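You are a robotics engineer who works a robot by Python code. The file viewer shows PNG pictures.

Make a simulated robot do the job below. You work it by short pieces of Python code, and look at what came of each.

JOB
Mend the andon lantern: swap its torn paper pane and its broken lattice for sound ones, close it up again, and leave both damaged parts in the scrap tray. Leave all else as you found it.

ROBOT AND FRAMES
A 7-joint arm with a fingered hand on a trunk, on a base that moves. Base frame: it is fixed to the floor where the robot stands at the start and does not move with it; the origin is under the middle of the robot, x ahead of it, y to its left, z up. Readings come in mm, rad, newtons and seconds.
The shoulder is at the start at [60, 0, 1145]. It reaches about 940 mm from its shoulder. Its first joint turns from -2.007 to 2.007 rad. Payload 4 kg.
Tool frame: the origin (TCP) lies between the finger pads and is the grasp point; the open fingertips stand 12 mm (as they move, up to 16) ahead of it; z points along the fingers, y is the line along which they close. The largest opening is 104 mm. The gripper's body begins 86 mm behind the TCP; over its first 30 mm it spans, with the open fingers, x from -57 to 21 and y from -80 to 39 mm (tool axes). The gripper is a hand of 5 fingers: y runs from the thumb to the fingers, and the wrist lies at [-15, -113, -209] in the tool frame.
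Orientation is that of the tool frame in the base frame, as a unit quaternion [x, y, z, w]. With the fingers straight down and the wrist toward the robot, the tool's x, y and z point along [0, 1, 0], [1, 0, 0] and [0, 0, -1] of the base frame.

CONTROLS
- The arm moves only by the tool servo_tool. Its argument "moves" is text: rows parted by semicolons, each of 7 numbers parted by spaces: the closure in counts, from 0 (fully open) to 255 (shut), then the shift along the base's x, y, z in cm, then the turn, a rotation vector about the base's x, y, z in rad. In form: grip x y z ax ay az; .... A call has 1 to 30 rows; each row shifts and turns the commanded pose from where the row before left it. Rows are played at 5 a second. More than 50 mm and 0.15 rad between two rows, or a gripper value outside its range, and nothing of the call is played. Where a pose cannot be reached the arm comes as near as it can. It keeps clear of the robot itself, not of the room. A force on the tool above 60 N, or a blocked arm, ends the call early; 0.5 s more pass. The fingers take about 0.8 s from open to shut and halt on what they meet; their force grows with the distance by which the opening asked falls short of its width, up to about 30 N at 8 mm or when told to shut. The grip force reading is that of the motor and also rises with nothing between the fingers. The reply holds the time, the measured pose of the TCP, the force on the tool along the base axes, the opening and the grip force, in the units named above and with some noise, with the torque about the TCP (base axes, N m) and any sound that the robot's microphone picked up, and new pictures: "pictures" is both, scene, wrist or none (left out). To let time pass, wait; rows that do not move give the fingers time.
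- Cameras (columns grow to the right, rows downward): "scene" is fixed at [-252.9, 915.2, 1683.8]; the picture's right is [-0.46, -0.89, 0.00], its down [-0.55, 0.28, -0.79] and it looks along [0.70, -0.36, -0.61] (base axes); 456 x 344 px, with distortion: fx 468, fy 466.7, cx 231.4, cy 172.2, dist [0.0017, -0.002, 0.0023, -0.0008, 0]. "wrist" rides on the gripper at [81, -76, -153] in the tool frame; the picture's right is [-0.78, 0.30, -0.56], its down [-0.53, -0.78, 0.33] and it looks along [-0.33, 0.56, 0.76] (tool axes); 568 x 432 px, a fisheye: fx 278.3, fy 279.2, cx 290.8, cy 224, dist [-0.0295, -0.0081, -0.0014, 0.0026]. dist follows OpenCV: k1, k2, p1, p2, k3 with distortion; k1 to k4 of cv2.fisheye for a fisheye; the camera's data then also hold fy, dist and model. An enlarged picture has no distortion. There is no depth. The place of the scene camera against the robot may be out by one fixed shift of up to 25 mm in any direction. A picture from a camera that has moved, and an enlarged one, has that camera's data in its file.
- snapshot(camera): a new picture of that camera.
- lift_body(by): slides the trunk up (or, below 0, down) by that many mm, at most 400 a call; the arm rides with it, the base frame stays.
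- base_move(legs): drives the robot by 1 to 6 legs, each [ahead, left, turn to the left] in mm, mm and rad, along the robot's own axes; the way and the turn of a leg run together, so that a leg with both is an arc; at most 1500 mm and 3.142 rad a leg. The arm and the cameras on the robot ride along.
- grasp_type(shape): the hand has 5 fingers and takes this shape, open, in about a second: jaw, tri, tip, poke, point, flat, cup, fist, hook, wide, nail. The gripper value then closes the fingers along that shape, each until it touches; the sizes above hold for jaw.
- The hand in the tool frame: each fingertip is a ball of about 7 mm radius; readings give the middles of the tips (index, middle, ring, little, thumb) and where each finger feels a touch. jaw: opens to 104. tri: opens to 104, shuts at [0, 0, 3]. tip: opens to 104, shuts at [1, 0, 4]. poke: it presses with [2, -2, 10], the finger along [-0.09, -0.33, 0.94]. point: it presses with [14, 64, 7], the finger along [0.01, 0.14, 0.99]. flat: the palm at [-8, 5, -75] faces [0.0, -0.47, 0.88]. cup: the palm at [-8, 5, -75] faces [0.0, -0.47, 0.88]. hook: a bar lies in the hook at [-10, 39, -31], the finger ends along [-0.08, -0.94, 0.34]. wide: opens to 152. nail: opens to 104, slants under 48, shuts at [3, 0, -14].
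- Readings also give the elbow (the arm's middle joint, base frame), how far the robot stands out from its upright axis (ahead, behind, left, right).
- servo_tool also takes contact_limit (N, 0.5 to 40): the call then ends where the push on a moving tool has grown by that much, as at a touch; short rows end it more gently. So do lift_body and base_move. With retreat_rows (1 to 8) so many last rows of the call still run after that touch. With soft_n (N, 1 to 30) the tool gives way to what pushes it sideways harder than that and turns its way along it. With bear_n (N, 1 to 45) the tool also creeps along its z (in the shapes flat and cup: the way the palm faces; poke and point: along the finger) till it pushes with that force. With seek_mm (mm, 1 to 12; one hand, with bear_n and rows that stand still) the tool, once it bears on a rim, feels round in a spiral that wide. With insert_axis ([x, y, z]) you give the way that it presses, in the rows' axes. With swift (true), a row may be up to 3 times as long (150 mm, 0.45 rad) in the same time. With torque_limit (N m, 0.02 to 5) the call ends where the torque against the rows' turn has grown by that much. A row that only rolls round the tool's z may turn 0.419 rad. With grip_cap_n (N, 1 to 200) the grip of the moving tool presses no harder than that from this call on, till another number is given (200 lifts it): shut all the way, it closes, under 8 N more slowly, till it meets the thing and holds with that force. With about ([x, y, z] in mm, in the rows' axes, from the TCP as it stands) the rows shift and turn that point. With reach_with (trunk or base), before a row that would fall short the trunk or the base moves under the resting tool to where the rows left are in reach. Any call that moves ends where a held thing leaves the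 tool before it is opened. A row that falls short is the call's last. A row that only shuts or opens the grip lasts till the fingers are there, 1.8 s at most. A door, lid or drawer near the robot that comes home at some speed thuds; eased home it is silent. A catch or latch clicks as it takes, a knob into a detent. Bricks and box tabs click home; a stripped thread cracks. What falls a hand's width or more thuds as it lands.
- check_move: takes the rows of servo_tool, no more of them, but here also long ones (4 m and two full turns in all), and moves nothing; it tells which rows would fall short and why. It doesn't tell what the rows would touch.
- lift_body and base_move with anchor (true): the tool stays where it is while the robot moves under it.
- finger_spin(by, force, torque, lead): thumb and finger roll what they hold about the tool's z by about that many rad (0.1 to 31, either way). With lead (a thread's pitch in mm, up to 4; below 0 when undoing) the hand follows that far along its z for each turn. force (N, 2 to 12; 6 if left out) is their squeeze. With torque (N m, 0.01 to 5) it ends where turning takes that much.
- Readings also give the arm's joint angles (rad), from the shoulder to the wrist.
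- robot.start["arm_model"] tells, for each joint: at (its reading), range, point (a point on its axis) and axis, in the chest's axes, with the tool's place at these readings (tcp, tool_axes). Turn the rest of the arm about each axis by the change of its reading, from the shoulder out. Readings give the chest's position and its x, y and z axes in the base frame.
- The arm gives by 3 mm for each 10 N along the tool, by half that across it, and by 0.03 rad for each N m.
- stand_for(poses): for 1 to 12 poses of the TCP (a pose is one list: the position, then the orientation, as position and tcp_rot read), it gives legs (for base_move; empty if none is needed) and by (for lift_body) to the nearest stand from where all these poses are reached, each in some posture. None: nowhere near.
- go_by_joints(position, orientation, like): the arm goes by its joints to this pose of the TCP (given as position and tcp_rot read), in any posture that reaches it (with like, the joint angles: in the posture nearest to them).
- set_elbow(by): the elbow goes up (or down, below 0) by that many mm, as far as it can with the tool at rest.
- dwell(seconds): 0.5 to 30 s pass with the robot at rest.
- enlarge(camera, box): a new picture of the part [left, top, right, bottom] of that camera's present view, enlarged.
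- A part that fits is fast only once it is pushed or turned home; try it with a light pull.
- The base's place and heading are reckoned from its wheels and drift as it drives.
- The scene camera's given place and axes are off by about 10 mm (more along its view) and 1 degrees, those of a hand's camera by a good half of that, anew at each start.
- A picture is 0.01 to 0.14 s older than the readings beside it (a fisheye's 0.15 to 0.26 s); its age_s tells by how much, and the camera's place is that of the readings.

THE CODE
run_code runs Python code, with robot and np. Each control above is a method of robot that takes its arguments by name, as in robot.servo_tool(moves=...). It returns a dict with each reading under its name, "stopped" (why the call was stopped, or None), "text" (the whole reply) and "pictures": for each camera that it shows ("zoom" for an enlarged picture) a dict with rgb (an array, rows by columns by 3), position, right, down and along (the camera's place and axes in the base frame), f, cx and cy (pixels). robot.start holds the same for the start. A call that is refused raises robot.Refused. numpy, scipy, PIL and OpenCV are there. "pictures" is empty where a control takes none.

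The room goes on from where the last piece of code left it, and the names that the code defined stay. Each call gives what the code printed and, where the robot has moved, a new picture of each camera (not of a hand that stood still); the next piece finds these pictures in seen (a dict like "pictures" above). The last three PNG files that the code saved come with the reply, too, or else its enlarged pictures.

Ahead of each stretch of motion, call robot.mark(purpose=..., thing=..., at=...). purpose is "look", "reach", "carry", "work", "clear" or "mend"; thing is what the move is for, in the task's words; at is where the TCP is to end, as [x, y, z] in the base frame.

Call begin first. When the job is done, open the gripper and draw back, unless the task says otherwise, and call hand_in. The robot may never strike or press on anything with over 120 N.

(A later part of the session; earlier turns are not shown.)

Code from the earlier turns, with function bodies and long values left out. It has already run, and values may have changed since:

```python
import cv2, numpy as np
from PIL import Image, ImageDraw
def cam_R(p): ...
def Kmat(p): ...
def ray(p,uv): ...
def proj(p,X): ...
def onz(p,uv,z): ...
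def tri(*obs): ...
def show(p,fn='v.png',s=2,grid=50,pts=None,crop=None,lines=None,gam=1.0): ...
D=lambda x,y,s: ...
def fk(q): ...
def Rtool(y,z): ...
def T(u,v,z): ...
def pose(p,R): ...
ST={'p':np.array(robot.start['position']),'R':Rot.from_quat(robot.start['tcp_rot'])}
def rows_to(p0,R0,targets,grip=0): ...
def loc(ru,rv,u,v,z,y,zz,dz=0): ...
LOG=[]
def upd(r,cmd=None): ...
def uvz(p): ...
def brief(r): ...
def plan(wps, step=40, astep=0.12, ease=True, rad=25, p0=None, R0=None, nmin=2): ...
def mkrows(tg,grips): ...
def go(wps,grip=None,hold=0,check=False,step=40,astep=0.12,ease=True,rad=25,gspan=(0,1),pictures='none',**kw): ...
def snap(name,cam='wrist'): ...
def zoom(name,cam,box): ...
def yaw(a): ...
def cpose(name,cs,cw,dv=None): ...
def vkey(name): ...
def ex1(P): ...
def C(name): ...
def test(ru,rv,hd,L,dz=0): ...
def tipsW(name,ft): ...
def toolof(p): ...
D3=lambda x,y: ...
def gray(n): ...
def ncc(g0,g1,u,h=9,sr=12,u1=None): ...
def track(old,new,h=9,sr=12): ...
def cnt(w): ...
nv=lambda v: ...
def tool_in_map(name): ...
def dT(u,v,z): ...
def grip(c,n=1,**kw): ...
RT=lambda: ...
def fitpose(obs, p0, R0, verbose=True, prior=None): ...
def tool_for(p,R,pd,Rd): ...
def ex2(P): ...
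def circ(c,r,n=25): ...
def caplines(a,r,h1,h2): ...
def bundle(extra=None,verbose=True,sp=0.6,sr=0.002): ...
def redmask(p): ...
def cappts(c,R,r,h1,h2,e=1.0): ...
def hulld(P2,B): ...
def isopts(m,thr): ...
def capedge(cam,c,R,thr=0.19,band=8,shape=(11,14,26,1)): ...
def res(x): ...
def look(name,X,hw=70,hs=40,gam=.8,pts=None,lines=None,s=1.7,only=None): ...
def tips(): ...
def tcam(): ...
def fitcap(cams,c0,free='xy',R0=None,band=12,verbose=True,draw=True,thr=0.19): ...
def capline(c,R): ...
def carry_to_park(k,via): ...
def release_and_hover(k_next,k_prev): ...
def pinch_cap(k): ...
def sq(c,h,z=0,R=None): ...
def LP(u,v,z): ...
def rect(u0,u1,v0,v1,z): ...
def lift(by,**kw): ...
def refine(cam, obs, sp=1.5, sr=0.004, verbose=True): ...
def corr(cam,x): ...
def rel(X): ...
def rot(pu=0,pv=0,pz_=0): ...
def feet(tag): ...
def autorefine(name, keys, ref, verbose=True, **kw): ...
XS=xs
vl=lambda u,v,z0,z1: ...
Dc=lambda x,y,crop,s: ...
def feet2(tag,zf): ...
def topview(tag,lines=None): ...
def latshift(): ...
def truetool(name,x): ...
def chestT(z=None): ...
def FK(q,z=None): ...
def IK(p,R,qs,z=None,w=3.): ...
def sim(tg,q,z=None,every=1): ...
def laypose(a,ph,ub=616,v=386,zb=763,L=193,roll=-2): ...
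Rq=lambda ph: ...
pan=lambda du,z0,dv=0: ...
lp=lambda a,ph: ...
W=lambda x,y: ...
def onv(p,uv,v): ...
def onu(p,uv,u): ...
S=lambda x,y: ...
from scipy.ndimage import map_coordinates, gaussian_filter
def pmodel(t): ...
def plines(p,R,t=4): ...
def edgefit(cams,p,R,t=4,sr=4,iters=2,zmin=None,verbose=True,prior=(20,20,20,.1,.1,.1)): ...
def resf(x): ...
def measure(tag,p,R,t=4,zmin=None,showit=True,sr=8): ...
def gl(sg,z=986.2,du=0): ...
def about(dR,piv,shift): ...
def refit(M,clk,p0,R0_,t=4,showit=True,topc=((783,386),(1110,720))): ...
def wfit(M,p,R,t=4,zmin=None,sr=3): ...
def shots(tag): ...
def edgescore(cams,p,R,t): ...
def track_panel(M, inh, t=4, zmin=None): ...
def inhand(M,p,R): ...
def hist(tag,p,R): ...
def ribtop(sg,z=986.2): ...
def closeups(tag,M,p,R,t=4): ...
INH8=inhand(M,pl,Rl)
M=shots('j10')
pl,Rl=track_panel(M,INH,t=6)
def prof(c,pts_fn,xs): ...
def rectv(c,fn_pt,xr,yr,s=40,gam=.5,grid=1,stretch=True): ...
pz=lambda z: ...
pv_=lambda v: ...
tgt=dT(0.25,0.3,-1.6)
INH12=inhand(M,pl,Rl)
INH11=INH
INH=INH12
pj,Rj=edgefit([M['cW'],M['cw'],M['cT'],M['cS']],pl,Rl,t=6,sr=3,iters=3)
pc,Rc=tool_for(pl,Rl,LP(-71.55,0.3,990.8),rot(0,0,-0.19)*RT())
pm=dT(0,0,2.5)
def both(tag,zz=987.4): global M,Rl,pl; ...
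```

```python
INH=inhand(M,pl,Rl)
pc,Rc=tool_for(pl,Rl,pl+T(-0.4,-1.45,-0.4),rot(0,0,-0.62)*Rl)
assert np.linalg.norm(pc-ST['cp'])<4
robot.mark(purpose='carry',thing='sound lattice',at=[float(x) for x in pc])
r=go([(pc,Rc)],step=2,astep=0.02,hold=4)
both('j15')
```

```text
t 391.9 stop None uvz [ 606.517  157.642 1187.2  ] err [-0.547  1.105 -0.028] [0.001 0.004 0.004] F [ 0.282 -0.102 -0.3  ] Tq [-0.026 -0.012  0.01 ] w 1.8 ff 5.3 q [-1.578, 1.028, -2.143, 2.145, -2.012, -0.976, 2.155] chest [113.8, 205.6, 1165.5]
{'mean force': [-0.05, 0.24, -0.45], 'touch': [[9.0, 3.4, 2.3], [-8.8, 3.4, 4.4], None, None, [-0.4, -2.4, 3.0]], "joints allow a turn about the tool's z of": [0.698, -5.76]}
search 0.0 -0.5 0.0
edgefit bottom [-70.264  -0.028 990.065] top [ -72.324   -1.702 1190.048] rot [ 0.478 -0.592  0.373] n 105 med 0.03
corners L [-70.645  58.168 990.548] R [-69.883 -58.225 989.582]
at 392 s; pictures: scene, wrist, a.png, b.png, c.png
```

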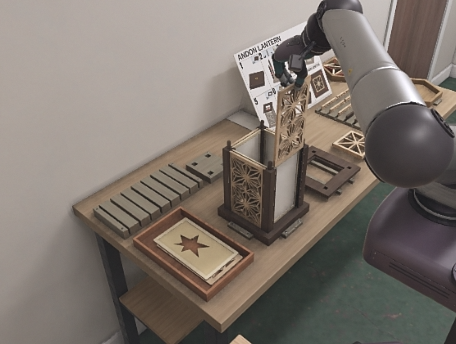

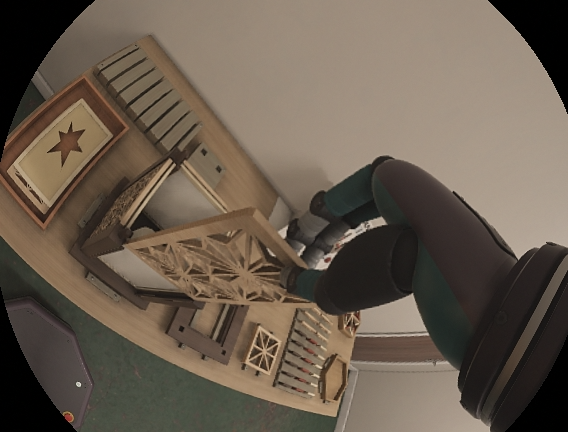

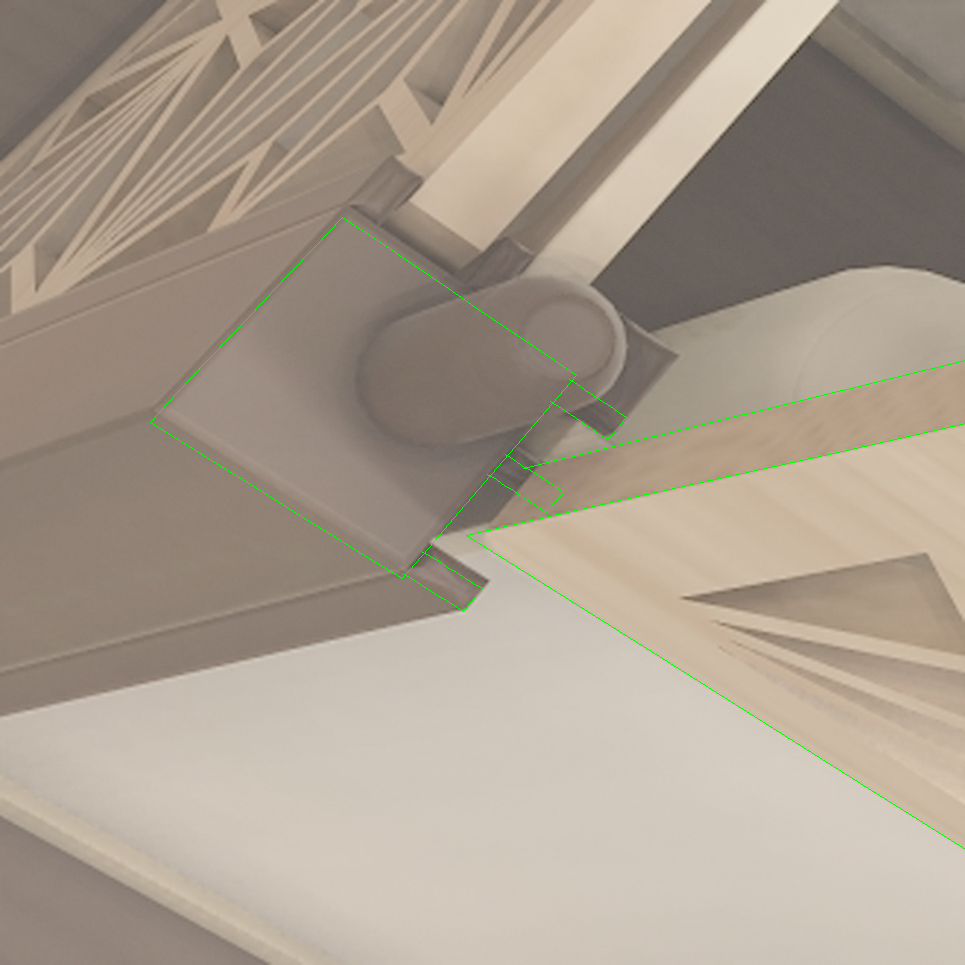

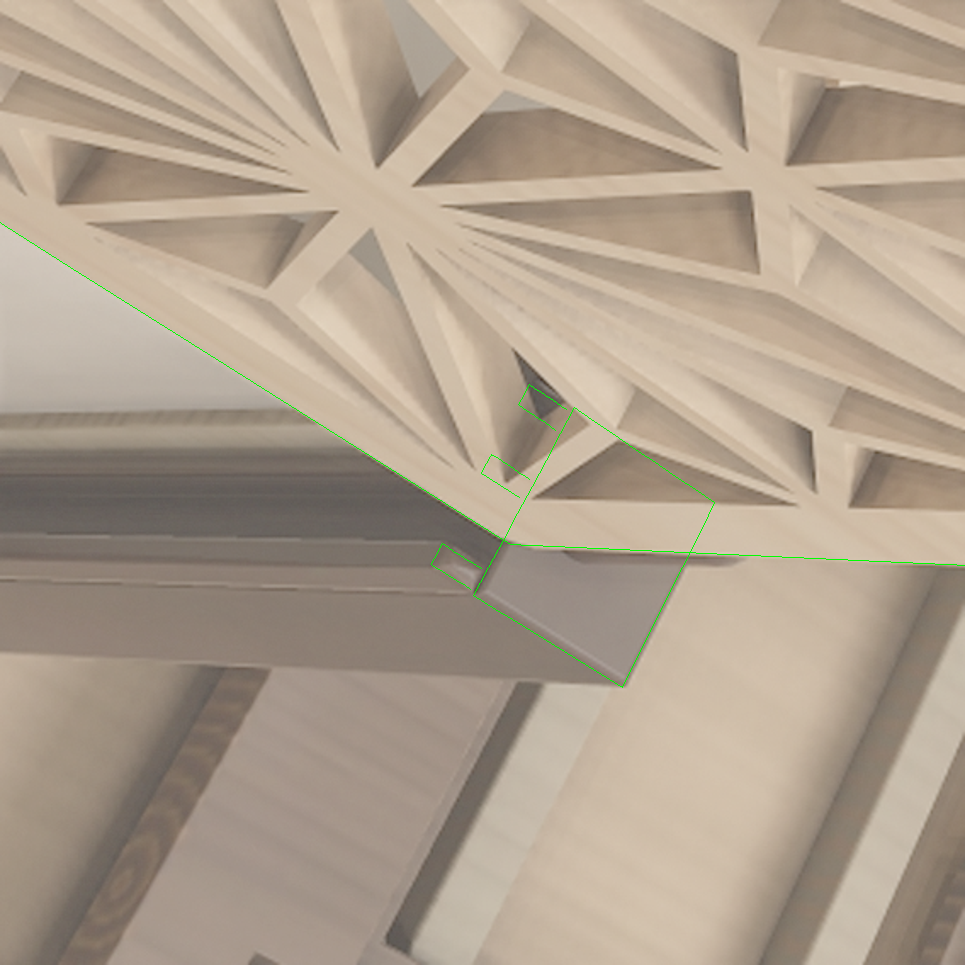

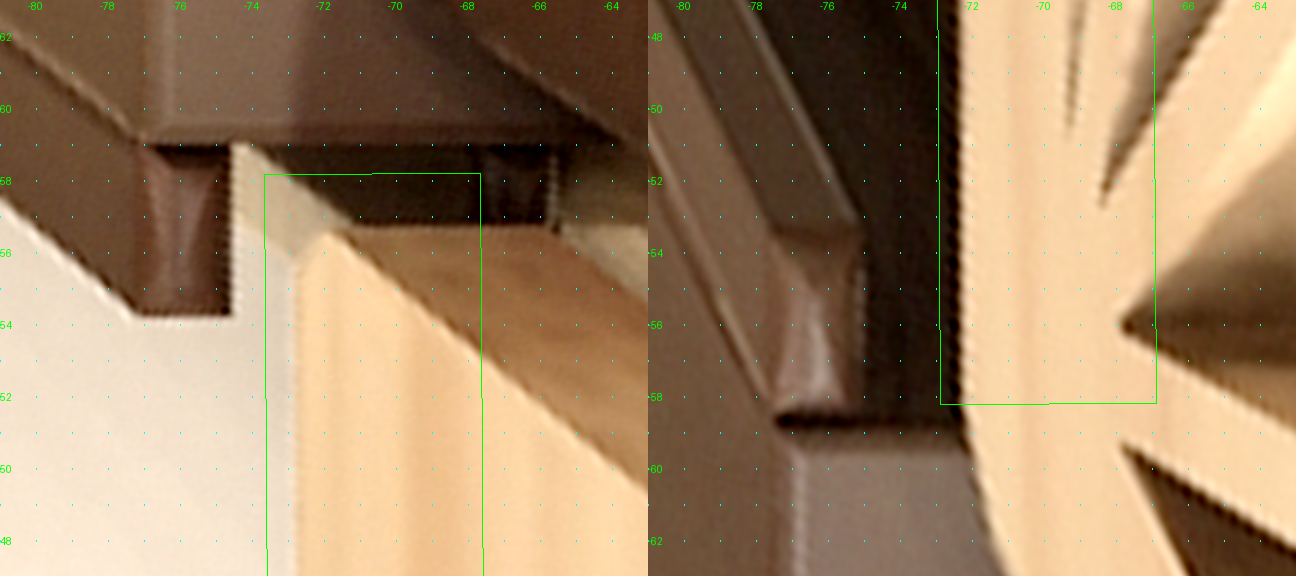

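```python
INH=inhand(M,pl,Rl)
pc,Rc=tool_for(pl,Rl,pl+T(-1.2,0.25,0),rot(0,0,-0.55)*Rl)
assert np.linalg.norm(pc-ST['cp'])<4
r=go([(pc,Rc)],step=2,astep=0.02,hold=4)
both('j16')
```

```text
t 393.2 stop None uvz [ 605.08   158.374 1187.2  ] err [-0.816  1.57  -0.028] [0.001 0.005 0.004] F [ 0.873 -0.528 -0.9  ] Tq [0.013 0.006 0.02 ] w 1.8 ff 5.3 q [-1.58, 1.037, -2.149, 2.145, -2.019, -0.983, 2.168] chest [113.8, 205.6, 1165.5]
{'mean force': [-0.27, -0.28, -0.47], 'touch': [[8.7, 3.1, 2.9], [-9.3, 2.2, 4.6], None, None, [0.3, -2.6, 2.7]], "joints allow a turn about the tool's z of": [0.698, -5.76]}
search 0.0 0.0 0.0
edgefit bottom [-72.234   0.712 990.502] top [ -74.673   -0.833 1190.481] rot [ 0.443 -0.698 -0.135] n 111 med 0.05
corners L [-72.099  58.91  990.953] R [-72.369 -57.487 990.051]
at 393 s; pictures: scene, wrist, a.png, b.png, c.png
```

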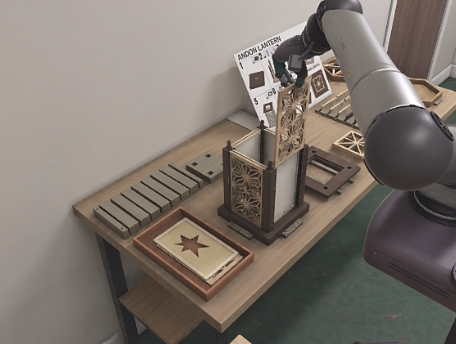

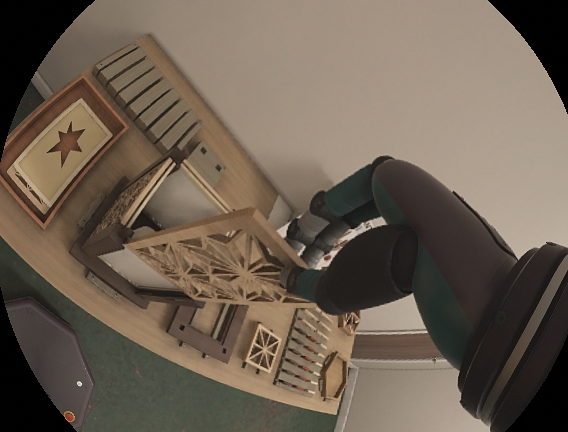

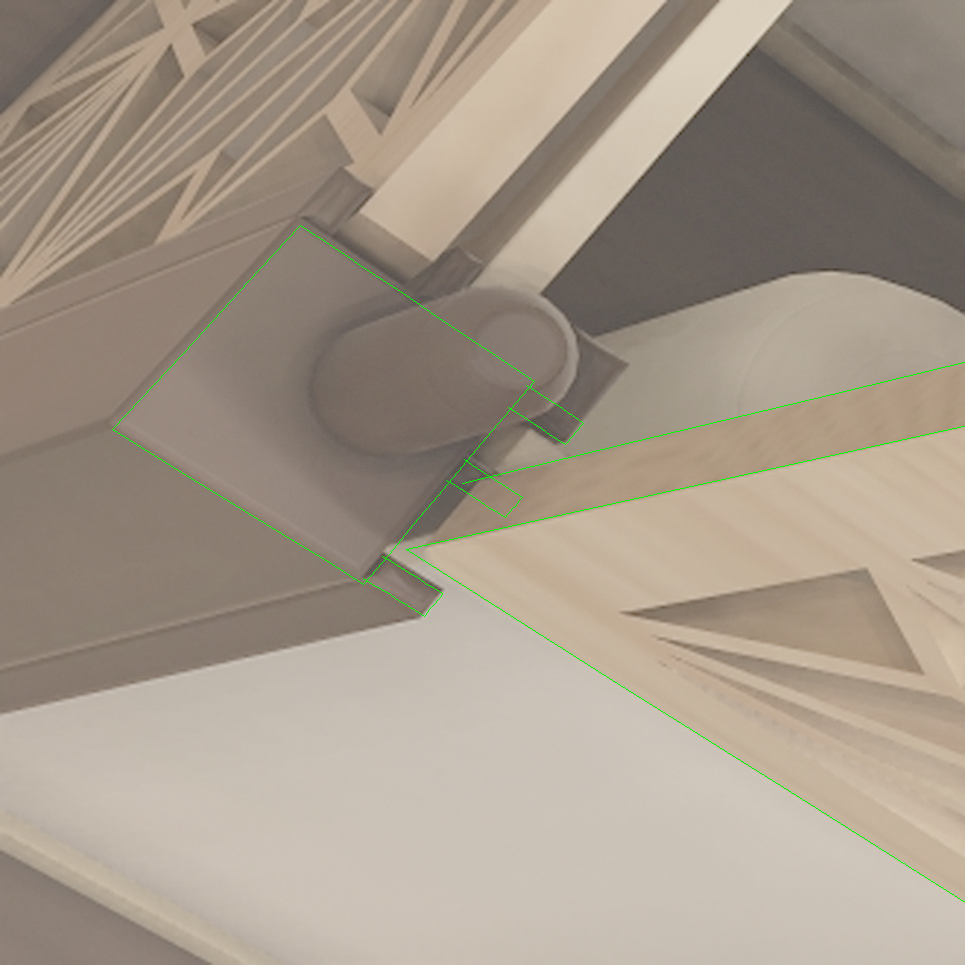

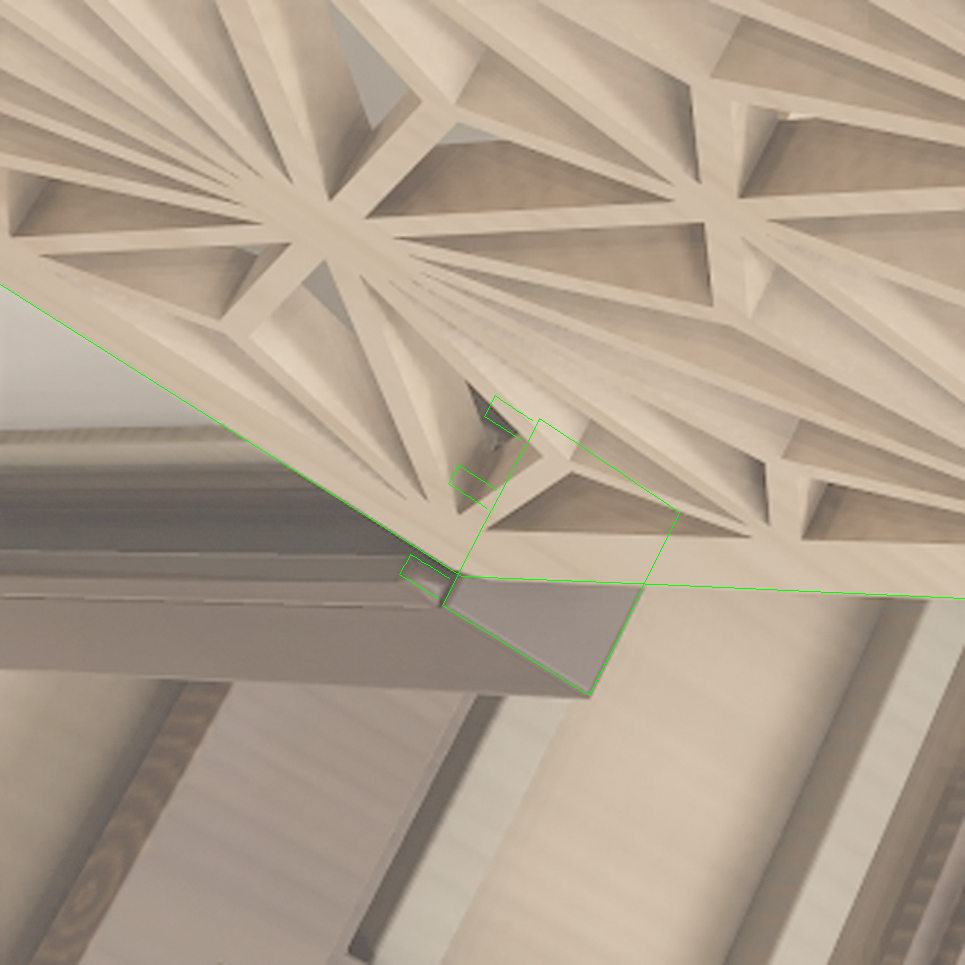

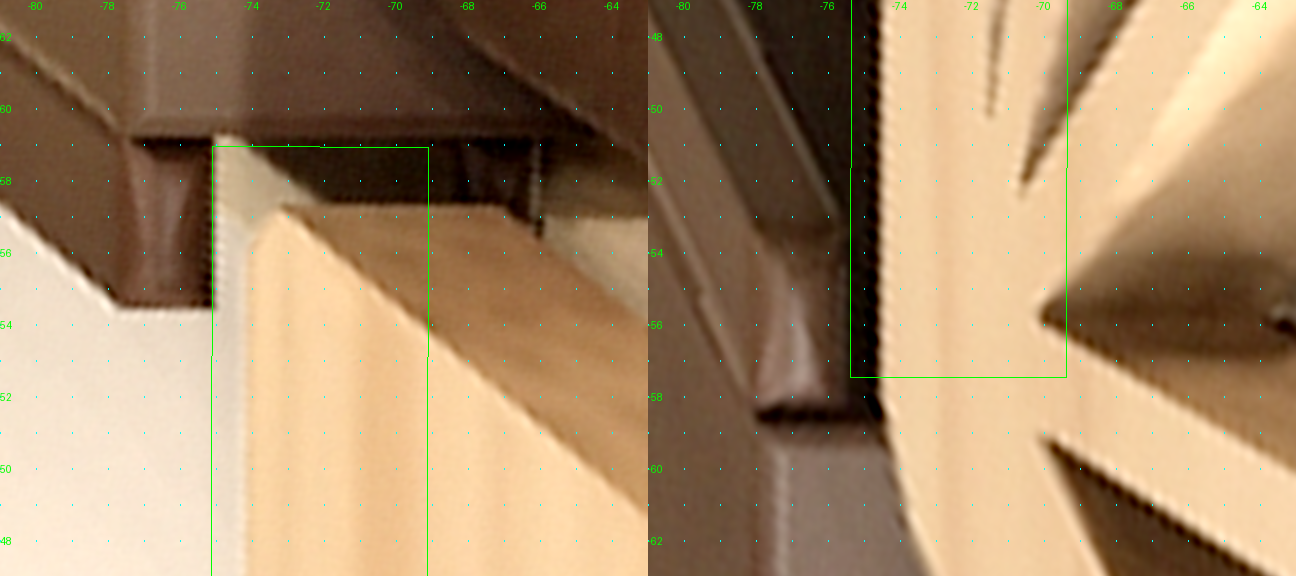

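```python
INH=inhand(M,pl,Rl)
r=go([(dT(0.45,-0.25,0),ST['cR'])],hold=3)
both('j17')
```

```text
t 394.3 stop None uvz [ 606.201  157.65  1188.4  ] err [-0.145  1.096  1.172] [0.001 0.005 0.004] F [-0.41   0.042 -1.3  ] Tq [ 0.006 -0.013 -0.01 ] w 2.6 ff 5.1 q [-1.578, 1.037, -2.145, 2.145, -2.018, -0.981, 2.168] chest [113.8, 205.7, 1165.5]
{'mean force': [-0.06, -0.52, -0.24], 'touch': [[8.5, 2.8, 4.4], [-9.6, 2.8, 4.0], None, None, [-0.8, -3.2, 2.4]], "joints allow a turn about the tool's z of": [0.698, -5.76]}
search -0.5 1.0 -2.0
edgefit bottom [-75.099  -1.229 990.604] top [ -73.161   -1.279 1190.595] rot [ 0.006  0.555 -1.845] n 105 med 0.02
corners L [-73.224  56.941 990.601] R [-76.973 -59.398 990.608]
at 394 s; pictures: scene, wrist, a.png, b.png, c.png
```

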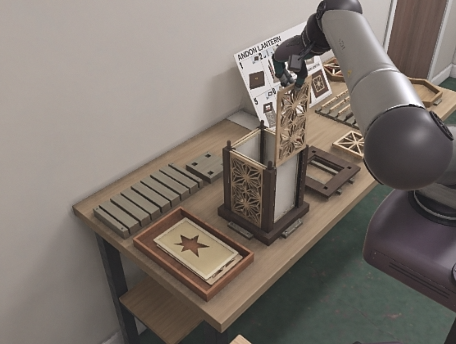

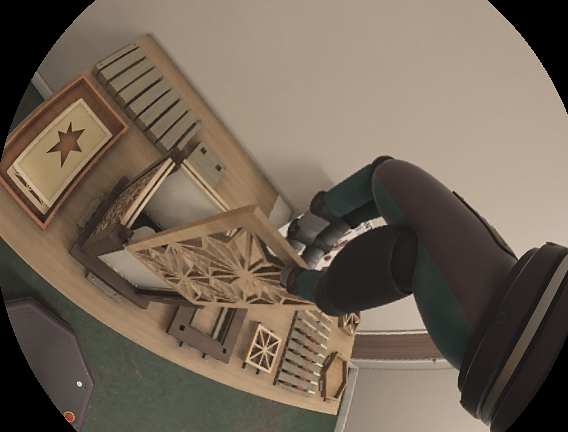

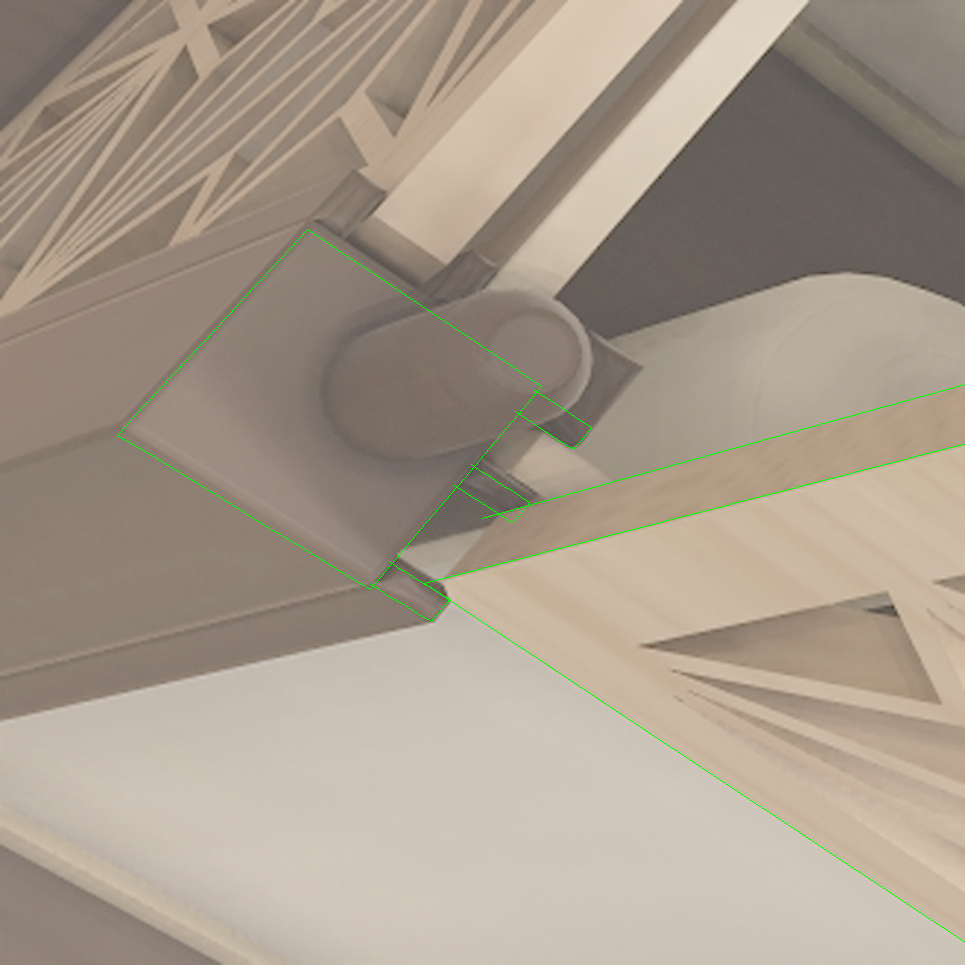

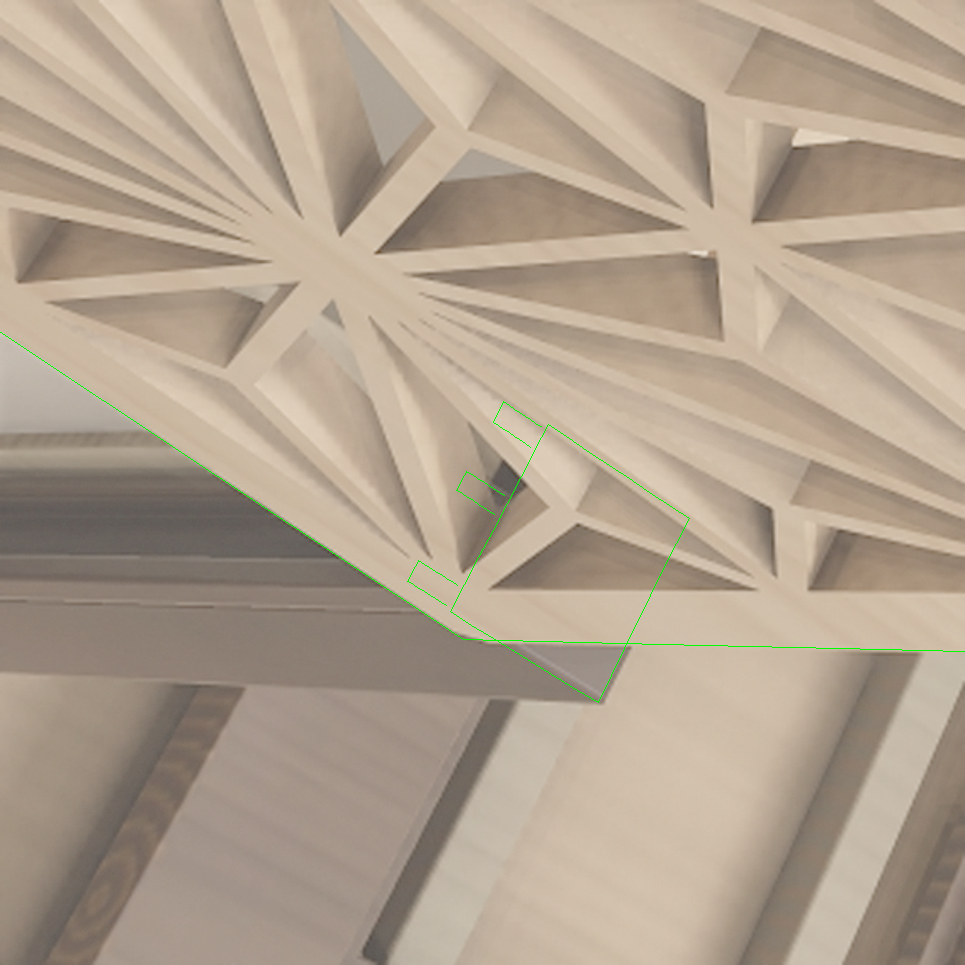

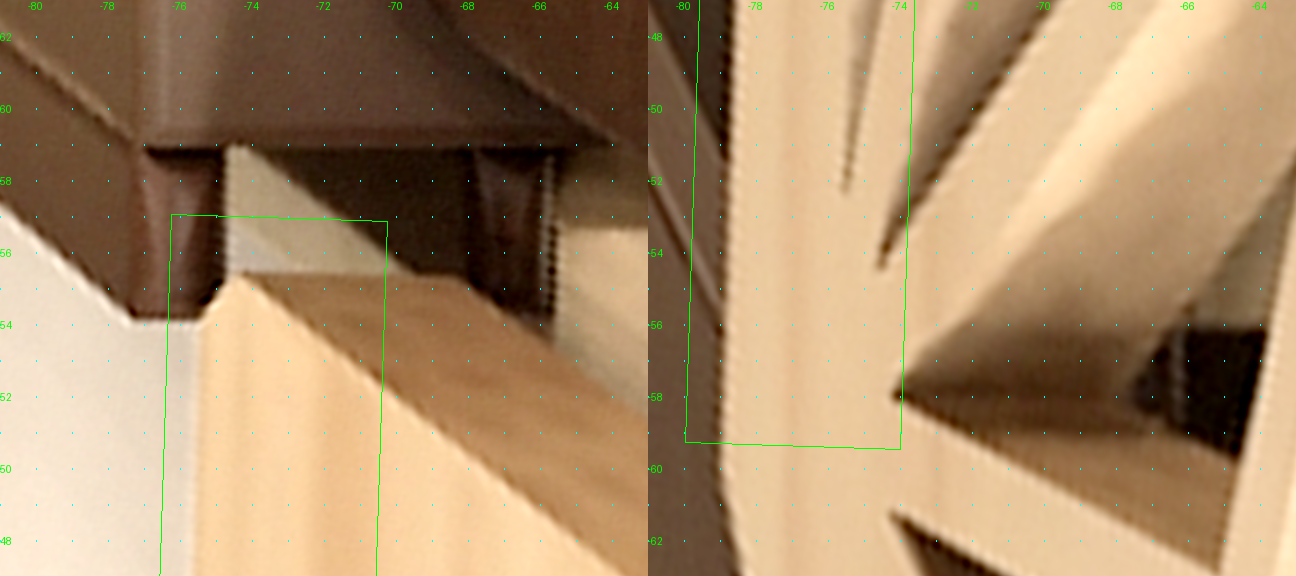

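```python
INH=inhand(M,pl,Rl)
for r_ in LOG[-26:]:
    ft=r_.get('fingertips');tc=r_.get('touch')
    print(r_['time_s'],r_['grip_width'],r_['finger_force'],[ft[i] for i in (0,1,4)],[tc[i] for i in (0,1,4)] if tc else None)
for k,I_ in [('8',INH8),('11',INH11),('12',INH12),('17',INH)]:
    top=I_[0]+I_[1].apply([0,0,200]);print(k,'top centre in tool',top,'rot',np.degrees((INH11[1].inv()*I_[1]).as_rotvec()))
    print('   contacts in lattice frame',[ (I_[1].inv().apply(np.array(c)-I_[0])).round(1) for c in ([9,3,3.8],[-9,3,3.8],[0,-3,3])])
c0=C('tmpw');uu=proj(c0,pl+Rl.apply([0,0,195]))
zoom('gz','wrist',[uu[0]-45,uu[1]-45,uu[0]+45,uu[1]+45]);show(C('gz'),'a.png',s=1.6,gam=.5,grid=0)
uu=proj(corr(C('j17s'),XS),pl+Rl.apply([0,0,195]));print(uu)
zoom('gs','scene',[272,58,316,102]);show(C('gs'),'b.png',s=2,gam=.5,grid=0)
```

```text
342.6 0.0 4.2 [[9.0, 7.4, 4.7], [-7.9, 5.7, 4.5], [-0.3, -8.8, 3.7]] [[9.0, 0.5, 4.0], [-8.0, 0.0, 5.0], [1.0, -3.3, 3.2]]
345.1 0.0 4.1 [[9.0, 7.4, 4.7], [-7.9, 5.7, 4.5], [-0.3, -8.8, 3.7]] [[9.6, -0.2, 4.8], [-7.5, 0.2, 4.9], [1.1, -2.2, 4.4]]
348.2 0.0 4.0 [[9.0, 7.4, 4.7], [-7.9, 5.7, 4.5], [-0.3, -8.8, 3.7]] [[8.7, 0.3, 3.6], [-8.0, -1.0, 4.6], [0.9, -3.5, 4.1]]
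349.3 0.0 3.8 [[9.0, 7.4, 4.7], [-7.9, 5.7, 4.5], [-0.3, -8.8, 3.7]] [[8.8, -0.5, 4.0], [-8.6, -0.2, 4.4], [1.6, -4.1, 4.0]]
350.5 17.6 0.0 [[8.9, 16.7, 4.5], [-8.1, 16.2, 4.0], [-0.4, -17.2, 2.4]] None
355.1 17.6 0.0 [[9.4, 16.3, 4.0], [-8.1, 16.2, 4.0], [-0.4, -17.2, 2.4]] None
356.9 13.2 0.1 [[8.9, 14.3, 3.9], [-9.0, 14.1, 4.1], [-0.3, -15.5, 2.9]] None
358.4 1.4 4.9 [[8.3, 7.7, 4.2], [-8.6, 7.9, 4.0], [-0.4, -8.7, 3.0]] [[8.4, 3.4, 3.8], [-9.0, 3.3, 3.9], [-0.7, -3.4, 3.2]]
360.3 0.9 5.2 [[8.3, 8.6, 4.1], [-8.6, 7.9, 4.0], [-0.4, -8.7, 3.0]] [[8.6, 3.5, 4.0], [-9.7, 3.3, 4.4], [-0.5, -2.6, 2.8]]
366.4 1.9 5.2 [[8.3, 8.6, 4.1], [-7.7, 9.0, 4.5], [-0.4, -8.7, 3.0]] [[9.7, 2.7, 4.2], [-8.2, 3.3, 3.6], [0.1, -3.0, 2.8]]
369.3 2.1 5.0 [[8.3, 8.6, 4.1], [-7.7, 9.0, 4.5], [1.5, -9.3, 2.1]] [[8.4, 2.1, 3.8], [-7.3, 2.8, 3.8], [0.8, -3.2, 3.3]]
370.6 2.1 4.4 [[8.3, 8.6, 4.1], [-7.7, 9.0, 4.5], [1.5, -9.3, 2.1]] [[8.5, 3.2, 3.6], [-8.7, 2.9, 4.0], [1.2, -2.9, 3.2]]
374.5 2.5 5.7 [[8.3, 8.6, 4.1], [-7.7, 9.0, 4.5], [0.4, -9.6, 2.7]] [[9.4, 3.7, 4.7], [-7.9, 2.5, 3.5], [0.4, -3.5, 2.8]]
375.0 2.5 4.7 [[8.3, 8.6, 4.1], [-7.7, 9.0, 4.5], [0.4, -9.6, 2.7]] [[9.5, 3.2, 4.0], [-7.8, 2.6, 4.1], [0.0, -3.5, 3.6]]
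379.1 2.4 5.1 [[8.3, 8.6, 4.1], [-9.5, 6.7, 4.1], [0.4, -9.6, 2.7]] [[9.1, 3.1, 4.8], [-9.2, 2.9, 3.3], [0.0, -2.3, 3.2]]
381.3 2.4 5.0 [[8.3, 8.6, 4.1], [-9.5, 6.7, 4.1], [0.4, -9.6, 2.7]] [[9.8, 3.2, 3.1], [-9.4, 3.0, 3.8], [0.2, -3.0, 2.6]]
382.5 1.6 4.6 [[8.3, 8.6, 4.1], [-9.5, 6.7, 4.1], [0.4, -9.6, 2.7]] [[9.2, 3.2, 4.2], [-8.7, 3.0, 4.0], [0.0, -3.2, 3.3]]
383.8 0.8 4.7 [[9.3, 6.3, 4.4], [-8.0, 7.9, 3.7], [-1.0, -8.1, 2.6]] [[9.4, 2.6, 4.4], [-9.3, 2.8, 3.5], [-0.7, -3.4, 3.4]]
384.6 0.8 5.3 [[9.3, 6.3, 4.4], [-8.0, 7.9, 3.7], [-0.7, -9.0, 2.7]] [[9.1, 3.0, 4.3], [-7.8, 3.0, 4.0], [-0.7, -2.4, 3.0]]
386.3 0.8 4.9 [[9.3, 6.3, 4.4], [-8.0, 7.9, 3.7], [-0.7, -9.0, 2.7]] [[9.2, 3.1, 4.0], [-7.9, 3.1, 3.9], [-0.7, -3.5, 3.3]]
387.6 1.9 5.2 [[9.3, 6.3, 4.4], [-9.1, 7.7, 4.3], [-0.7, -9.0, 2.7]] [[8.5, 2.2, 4.1], [-8.9, 3.2, 4.5], [0.9, -3.8, 3.5]]
388.9 1.9 4.8 [[9.3, 6.3, 4.4], [-8.9, 7.0, 4.0], [-0.7, -9.0, 2.7]] [[9.3, 3.2, 3.3], [-8.2, 3.1, 3.5], [-0.4, -2.2, 2.4]]
390.6 1.8 5.0 [[9.3, 6.3, 4.4], [-8.9, 7.0, 4.0], [-0.7, -9.0, 2.7]] [[9.2, 2.4, 2.9], [-9.2, 2.5, 3.7], [0.3, -3.1, 2.7]]
391.9 1.8 5.3 [[9.3, 6.3, 4.4], [-8.9, 7.0, 4.0], [-0.7, -9.0, 2.7]] [[9.0, 3.4, 2.3], [-8.8, 3.4, 4.4], [-0.4, -2.4, 3.0]]
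393.2 1.8 5.3 [[9.3, 6.3, 4.4], [-8.9, 7.0, 4.0], [-0.7, -9.0, 2.7]] [[8.7, 3.1, 2.9], [-9.3, 2.2, 4.6], [0.3, -2.6, 2.7]]
394.3 2.6 5.1 [[7.9, 8.5, 3.6], [-8.9, 7.0, 4.0], [-0.7, -9.0, 2.7]] [[8.5, 2.8, 4.4], [-9.6, 2.8, 4.0], [-0.8, -3.2, 2.4]]
8 top centre in tool [-5.618  0.002 -1.997] rot [-0.804  0.586  0.81 ]
   contacts in lattice frame [array([  3.8,  11.9, 190. ]), array([  3.4,  -5.1, 195.9]), array([ -2.5,   3.7, 193.2])]
11 top centre in tool [-5.347 -0.118 -1.519] rot [0. 0. 0.]
   contacts in lattice frame [array([  3.6,  11.8, 190.4]), array([  3.5,  -5.2, 196.5]), array([ -2.5,   3.5, 193.7])]
12 top centre in tool [-5.192 -0.696 -2.013] rot [ 0.824 -1.502 -0.875]
   contacts in lattice frame [array([  3.8,  11.4, 189.7]), array([  4.1,  -5.5, 196.1]), array([ -2.1,   3. , 193.4])]
17 top centre in tool [-5.456 -0.334 -1.824] rot [ 0.676 -1.014 -1.672]
   contacts in lattice frame [array([  3.3,  11.7, 189.9]), array([  3.8,  -5.1, 196.2]), array([ -2.5,   3.3, 193.4])]
[250.203  76.033]
at 394 s; pictures: a.png, b.png
```

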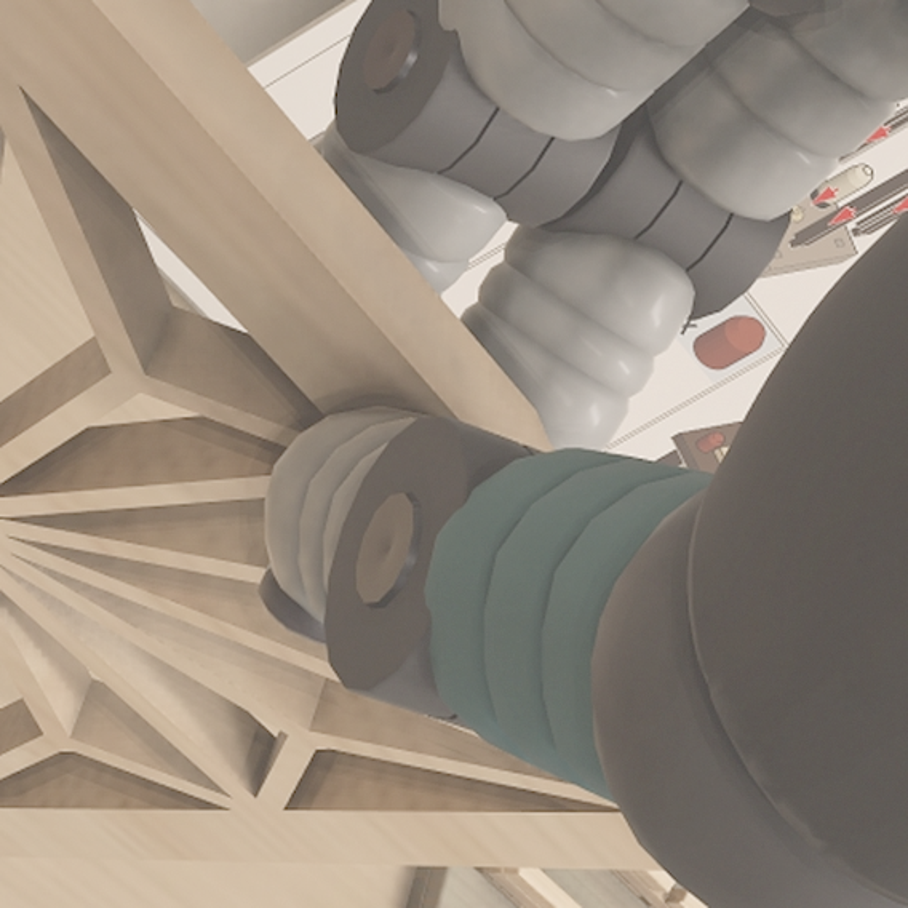

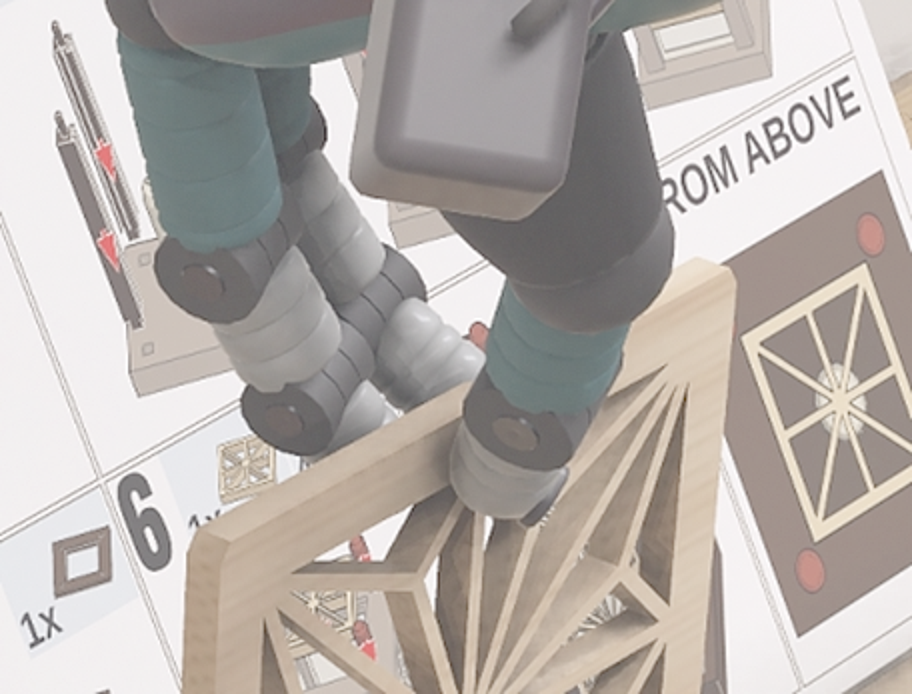

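```python
def lipL(tag):
    c=corr(C(tag+'a'),M['xw']);G=gaussian_filter(c['rgb'].astype(float).mean(2),.8)
    def pr(P):
        u=np.array(proj(c,P));return map_coordinates(G,[u[:,1],u[:,0]],order=1).mean()
    us=np.arange(-76,-73.9,.02);a=np.array([pr(np.array([LP(x,y,987.4) for y in np.linspace(56,58,9)])) for x in us]);ul=us[np.argmax(np.gradient(a))]
    vs=np.arange(53,55.6,.02);b=np.array([pr(np.array([LP(x,y,987.4) for x in np.linspace(ul-2.2,ul-1.2,7)])) for y in vs]);vl=vs[np.argmin(np.gradient(b))]
    L=rel(pl+Rl.apply([0,58.2,0]));R_=rel(pl+Rl.apply([0,-58.2,0]))
    eL=L[0]-(ul+3.47);eR=R_[0]-(ul-.38+3.47);ev=rel(pl)[1]-(vl-54.0)
    print('lip',round(ul,2),round(vl,2),'errors L %.2f R %.2f v %.2f  z L %.1f R %.1f'%(eL,eR,ev,L[2],R_[2]));return eL,eR,ev
eL,eR,ev=lipL('j17')
dy=np.degrees((eL-eR)/116.4)
pc,Rc=tool_for(pl,Rl,pl+T(-(eL+eR)/2-0.2,-ev+0.2,-0.3),rot(0,0,dy+0.15)*Rl)
print(dy,uvz(pc)-uvz(ST['cp']))
assert np.linalg.norm(pc-ST['cp'])<6
r=go([(pc,Rc)],step=5,astep=0.05,hold=3)
both('j18');eL,eR,ev=lipL('j18')
```

```text
lip -74.72 54.08 errors L -1.97 R -5.34 v -1.31  z L 990.6 R 990.6
1.6578967511462297 [ 3.316  1.58  -0.3  ]
t 395.4 stop None uvz [ 609.906  159.076 1186.8  ] err [ 0.244  0.942 -0.128] [-0.     0.004 -0.   ] F [ 0.264  0.436 -0.2  ] Tq [-0.007 -0.019  0.02 ] w 2.6 ff 5.2 q [-1.576, 1.021, -2.133, 2.142, -2.004, -0.972, 2.136] chest [113.8, 205.6, 1165.5]
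{'mean force': [-0.09, -0.4, -0.19], 'touch': [[9.1, 2.9, 4.1], [-8.9, 3.6, 4.7], None, None, [-0.3, -3.2, 3.3]], "joints allow a turn about the tool's z of": [0.873, -5.76]}
search 0.0 0.0 0.0
edgefit bottom [-71.245   0.013 989.675] top [ -70.093    0.651 1189.671] rot [-0.183  0.33  -0.222] n 114 med 0.02
corners L [-71.02   58.212 989.488] R [-71.47  -58.186 989.862]
lip -75.12 54.28 errors L 0.63 R 0.56 v -0.27  z L 989.5 R 989.9
at 395 s; pictures: scene, wrist, a.png, b.png, c.png
```

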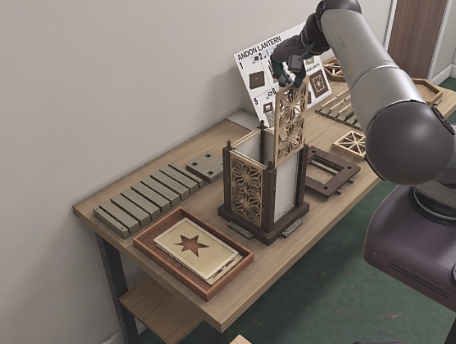

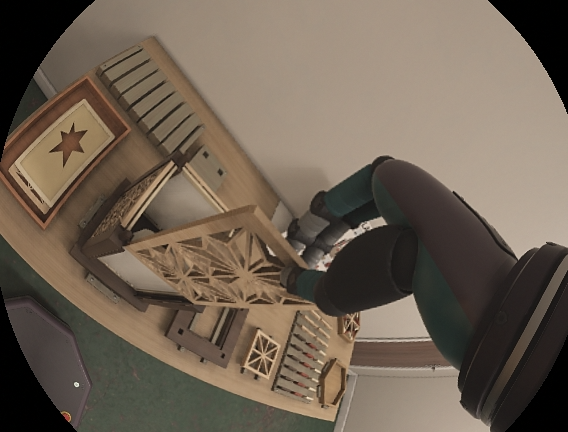

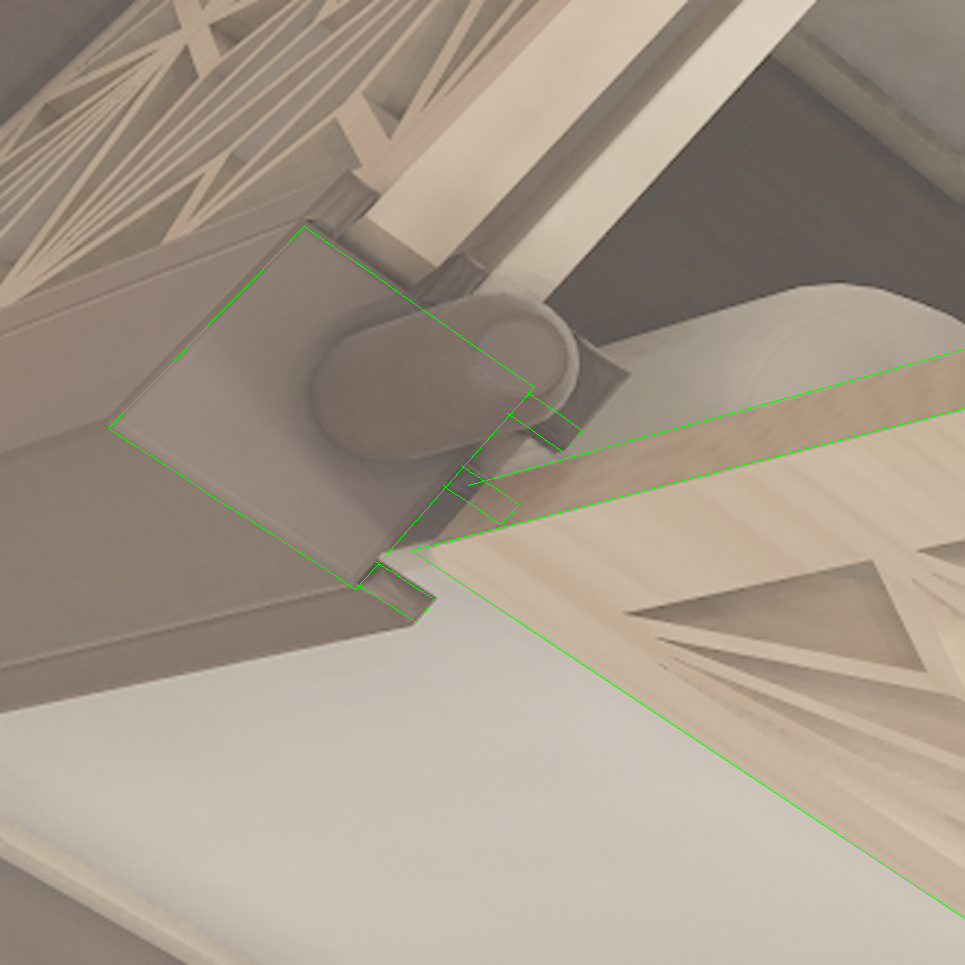

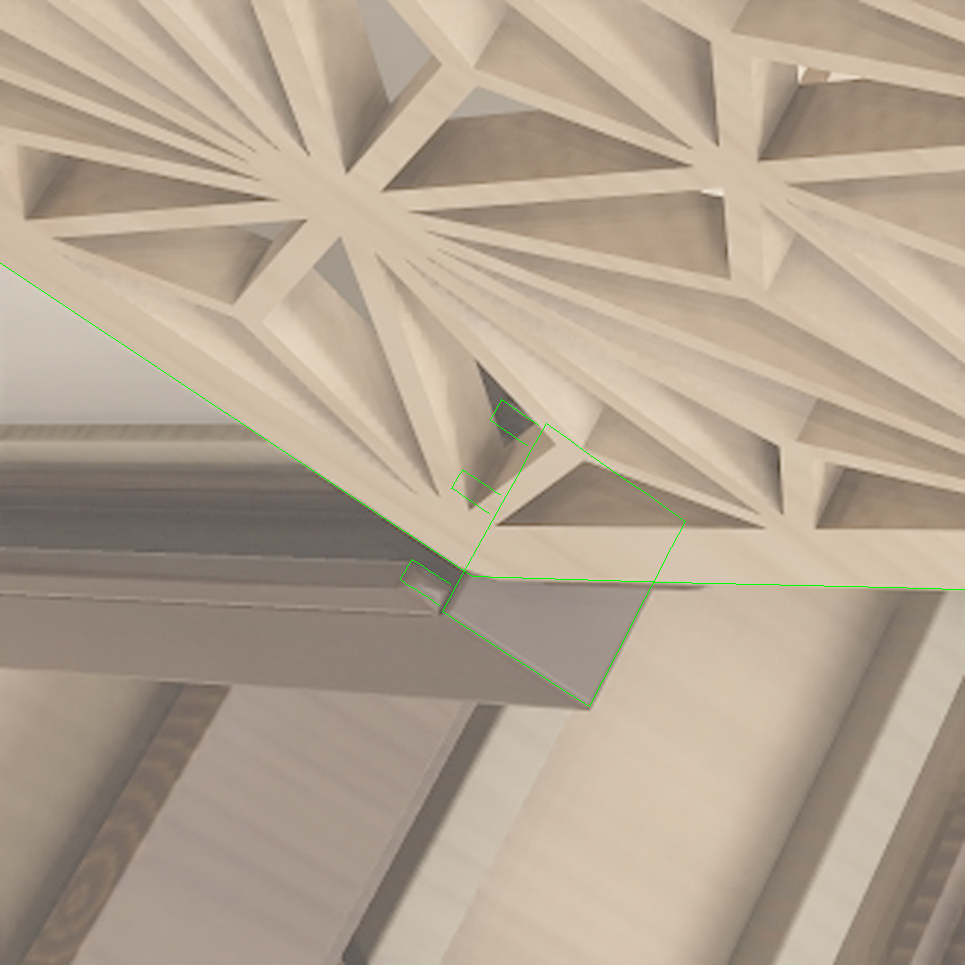

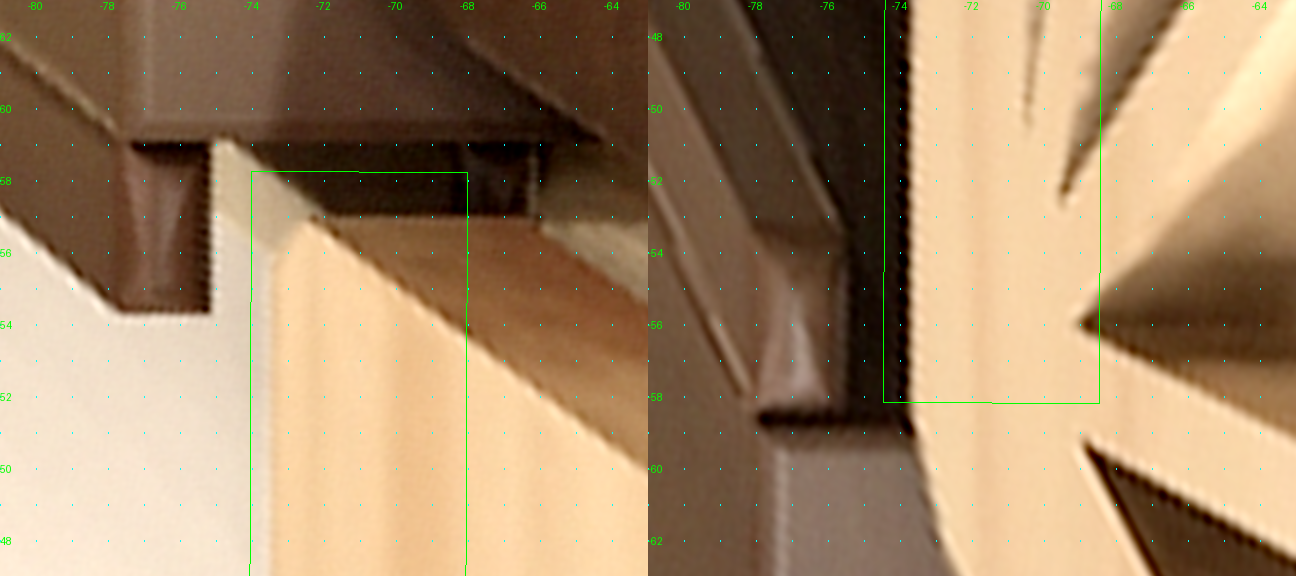

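```python
INH=inhand(M,pl,Rl)
r=go([(dT(-0.6,0.3,0),ST['cR'])],hold=2)
both('j19');eL,eR,ev=lipL('j19')
if max(abs(eL),abs(eR))<0.24 and abs(ev)<0.4:
    INH=inhand(M,pl,Rl)
    robot.mark(purpose='carry',thing='sound lattice',at=[float(x) for x in dT(0,0,-182)])
    r=lift(-7,contact_limit=2.5)
    both('j20')
```

```text
t 396.3 stop None uvz [ 608.359  159.21  1186.5  ] err [-0.703  0.775 -0.428] [-0.     0.004 -0.   ] F [ 0.068  0.188 -0.5  ] Tq [-0.003  0.022  0.03 ] w 2.6 ff 4.7 q [-1.578, 1.021, -2.136, 2.142, -2.005, -0.974, 2.136] chest [113.8, 205.6, 1165.5]
{'mean force': [-0.02, 0.04, -0.05], 'touch': [[8.5, 2.9, 4.0], [-9.9, 2.2, 3.8], None, None, [0.2, -2.4, 2.9]], "joints allow a turn about the tool's z of": [0.873, -5.76]}
search 0.0 0.0 0.0
edgefit bottom [-72.228   0.264 989.872] top [ -70.805    0.93  1189.866] rot [-0.192  0.407 -0.196] n 112 med 0.01
corners L [-72.029  58.463 989.677] R [-72.426 -57.936 990.068]
lip -75.16 54.42 errors L -0.34 R -0.36 v -0.16  z L 989.7 R 990.1
at 396 s; pictures: scene, wrist, a.png, b.png, c.png
```

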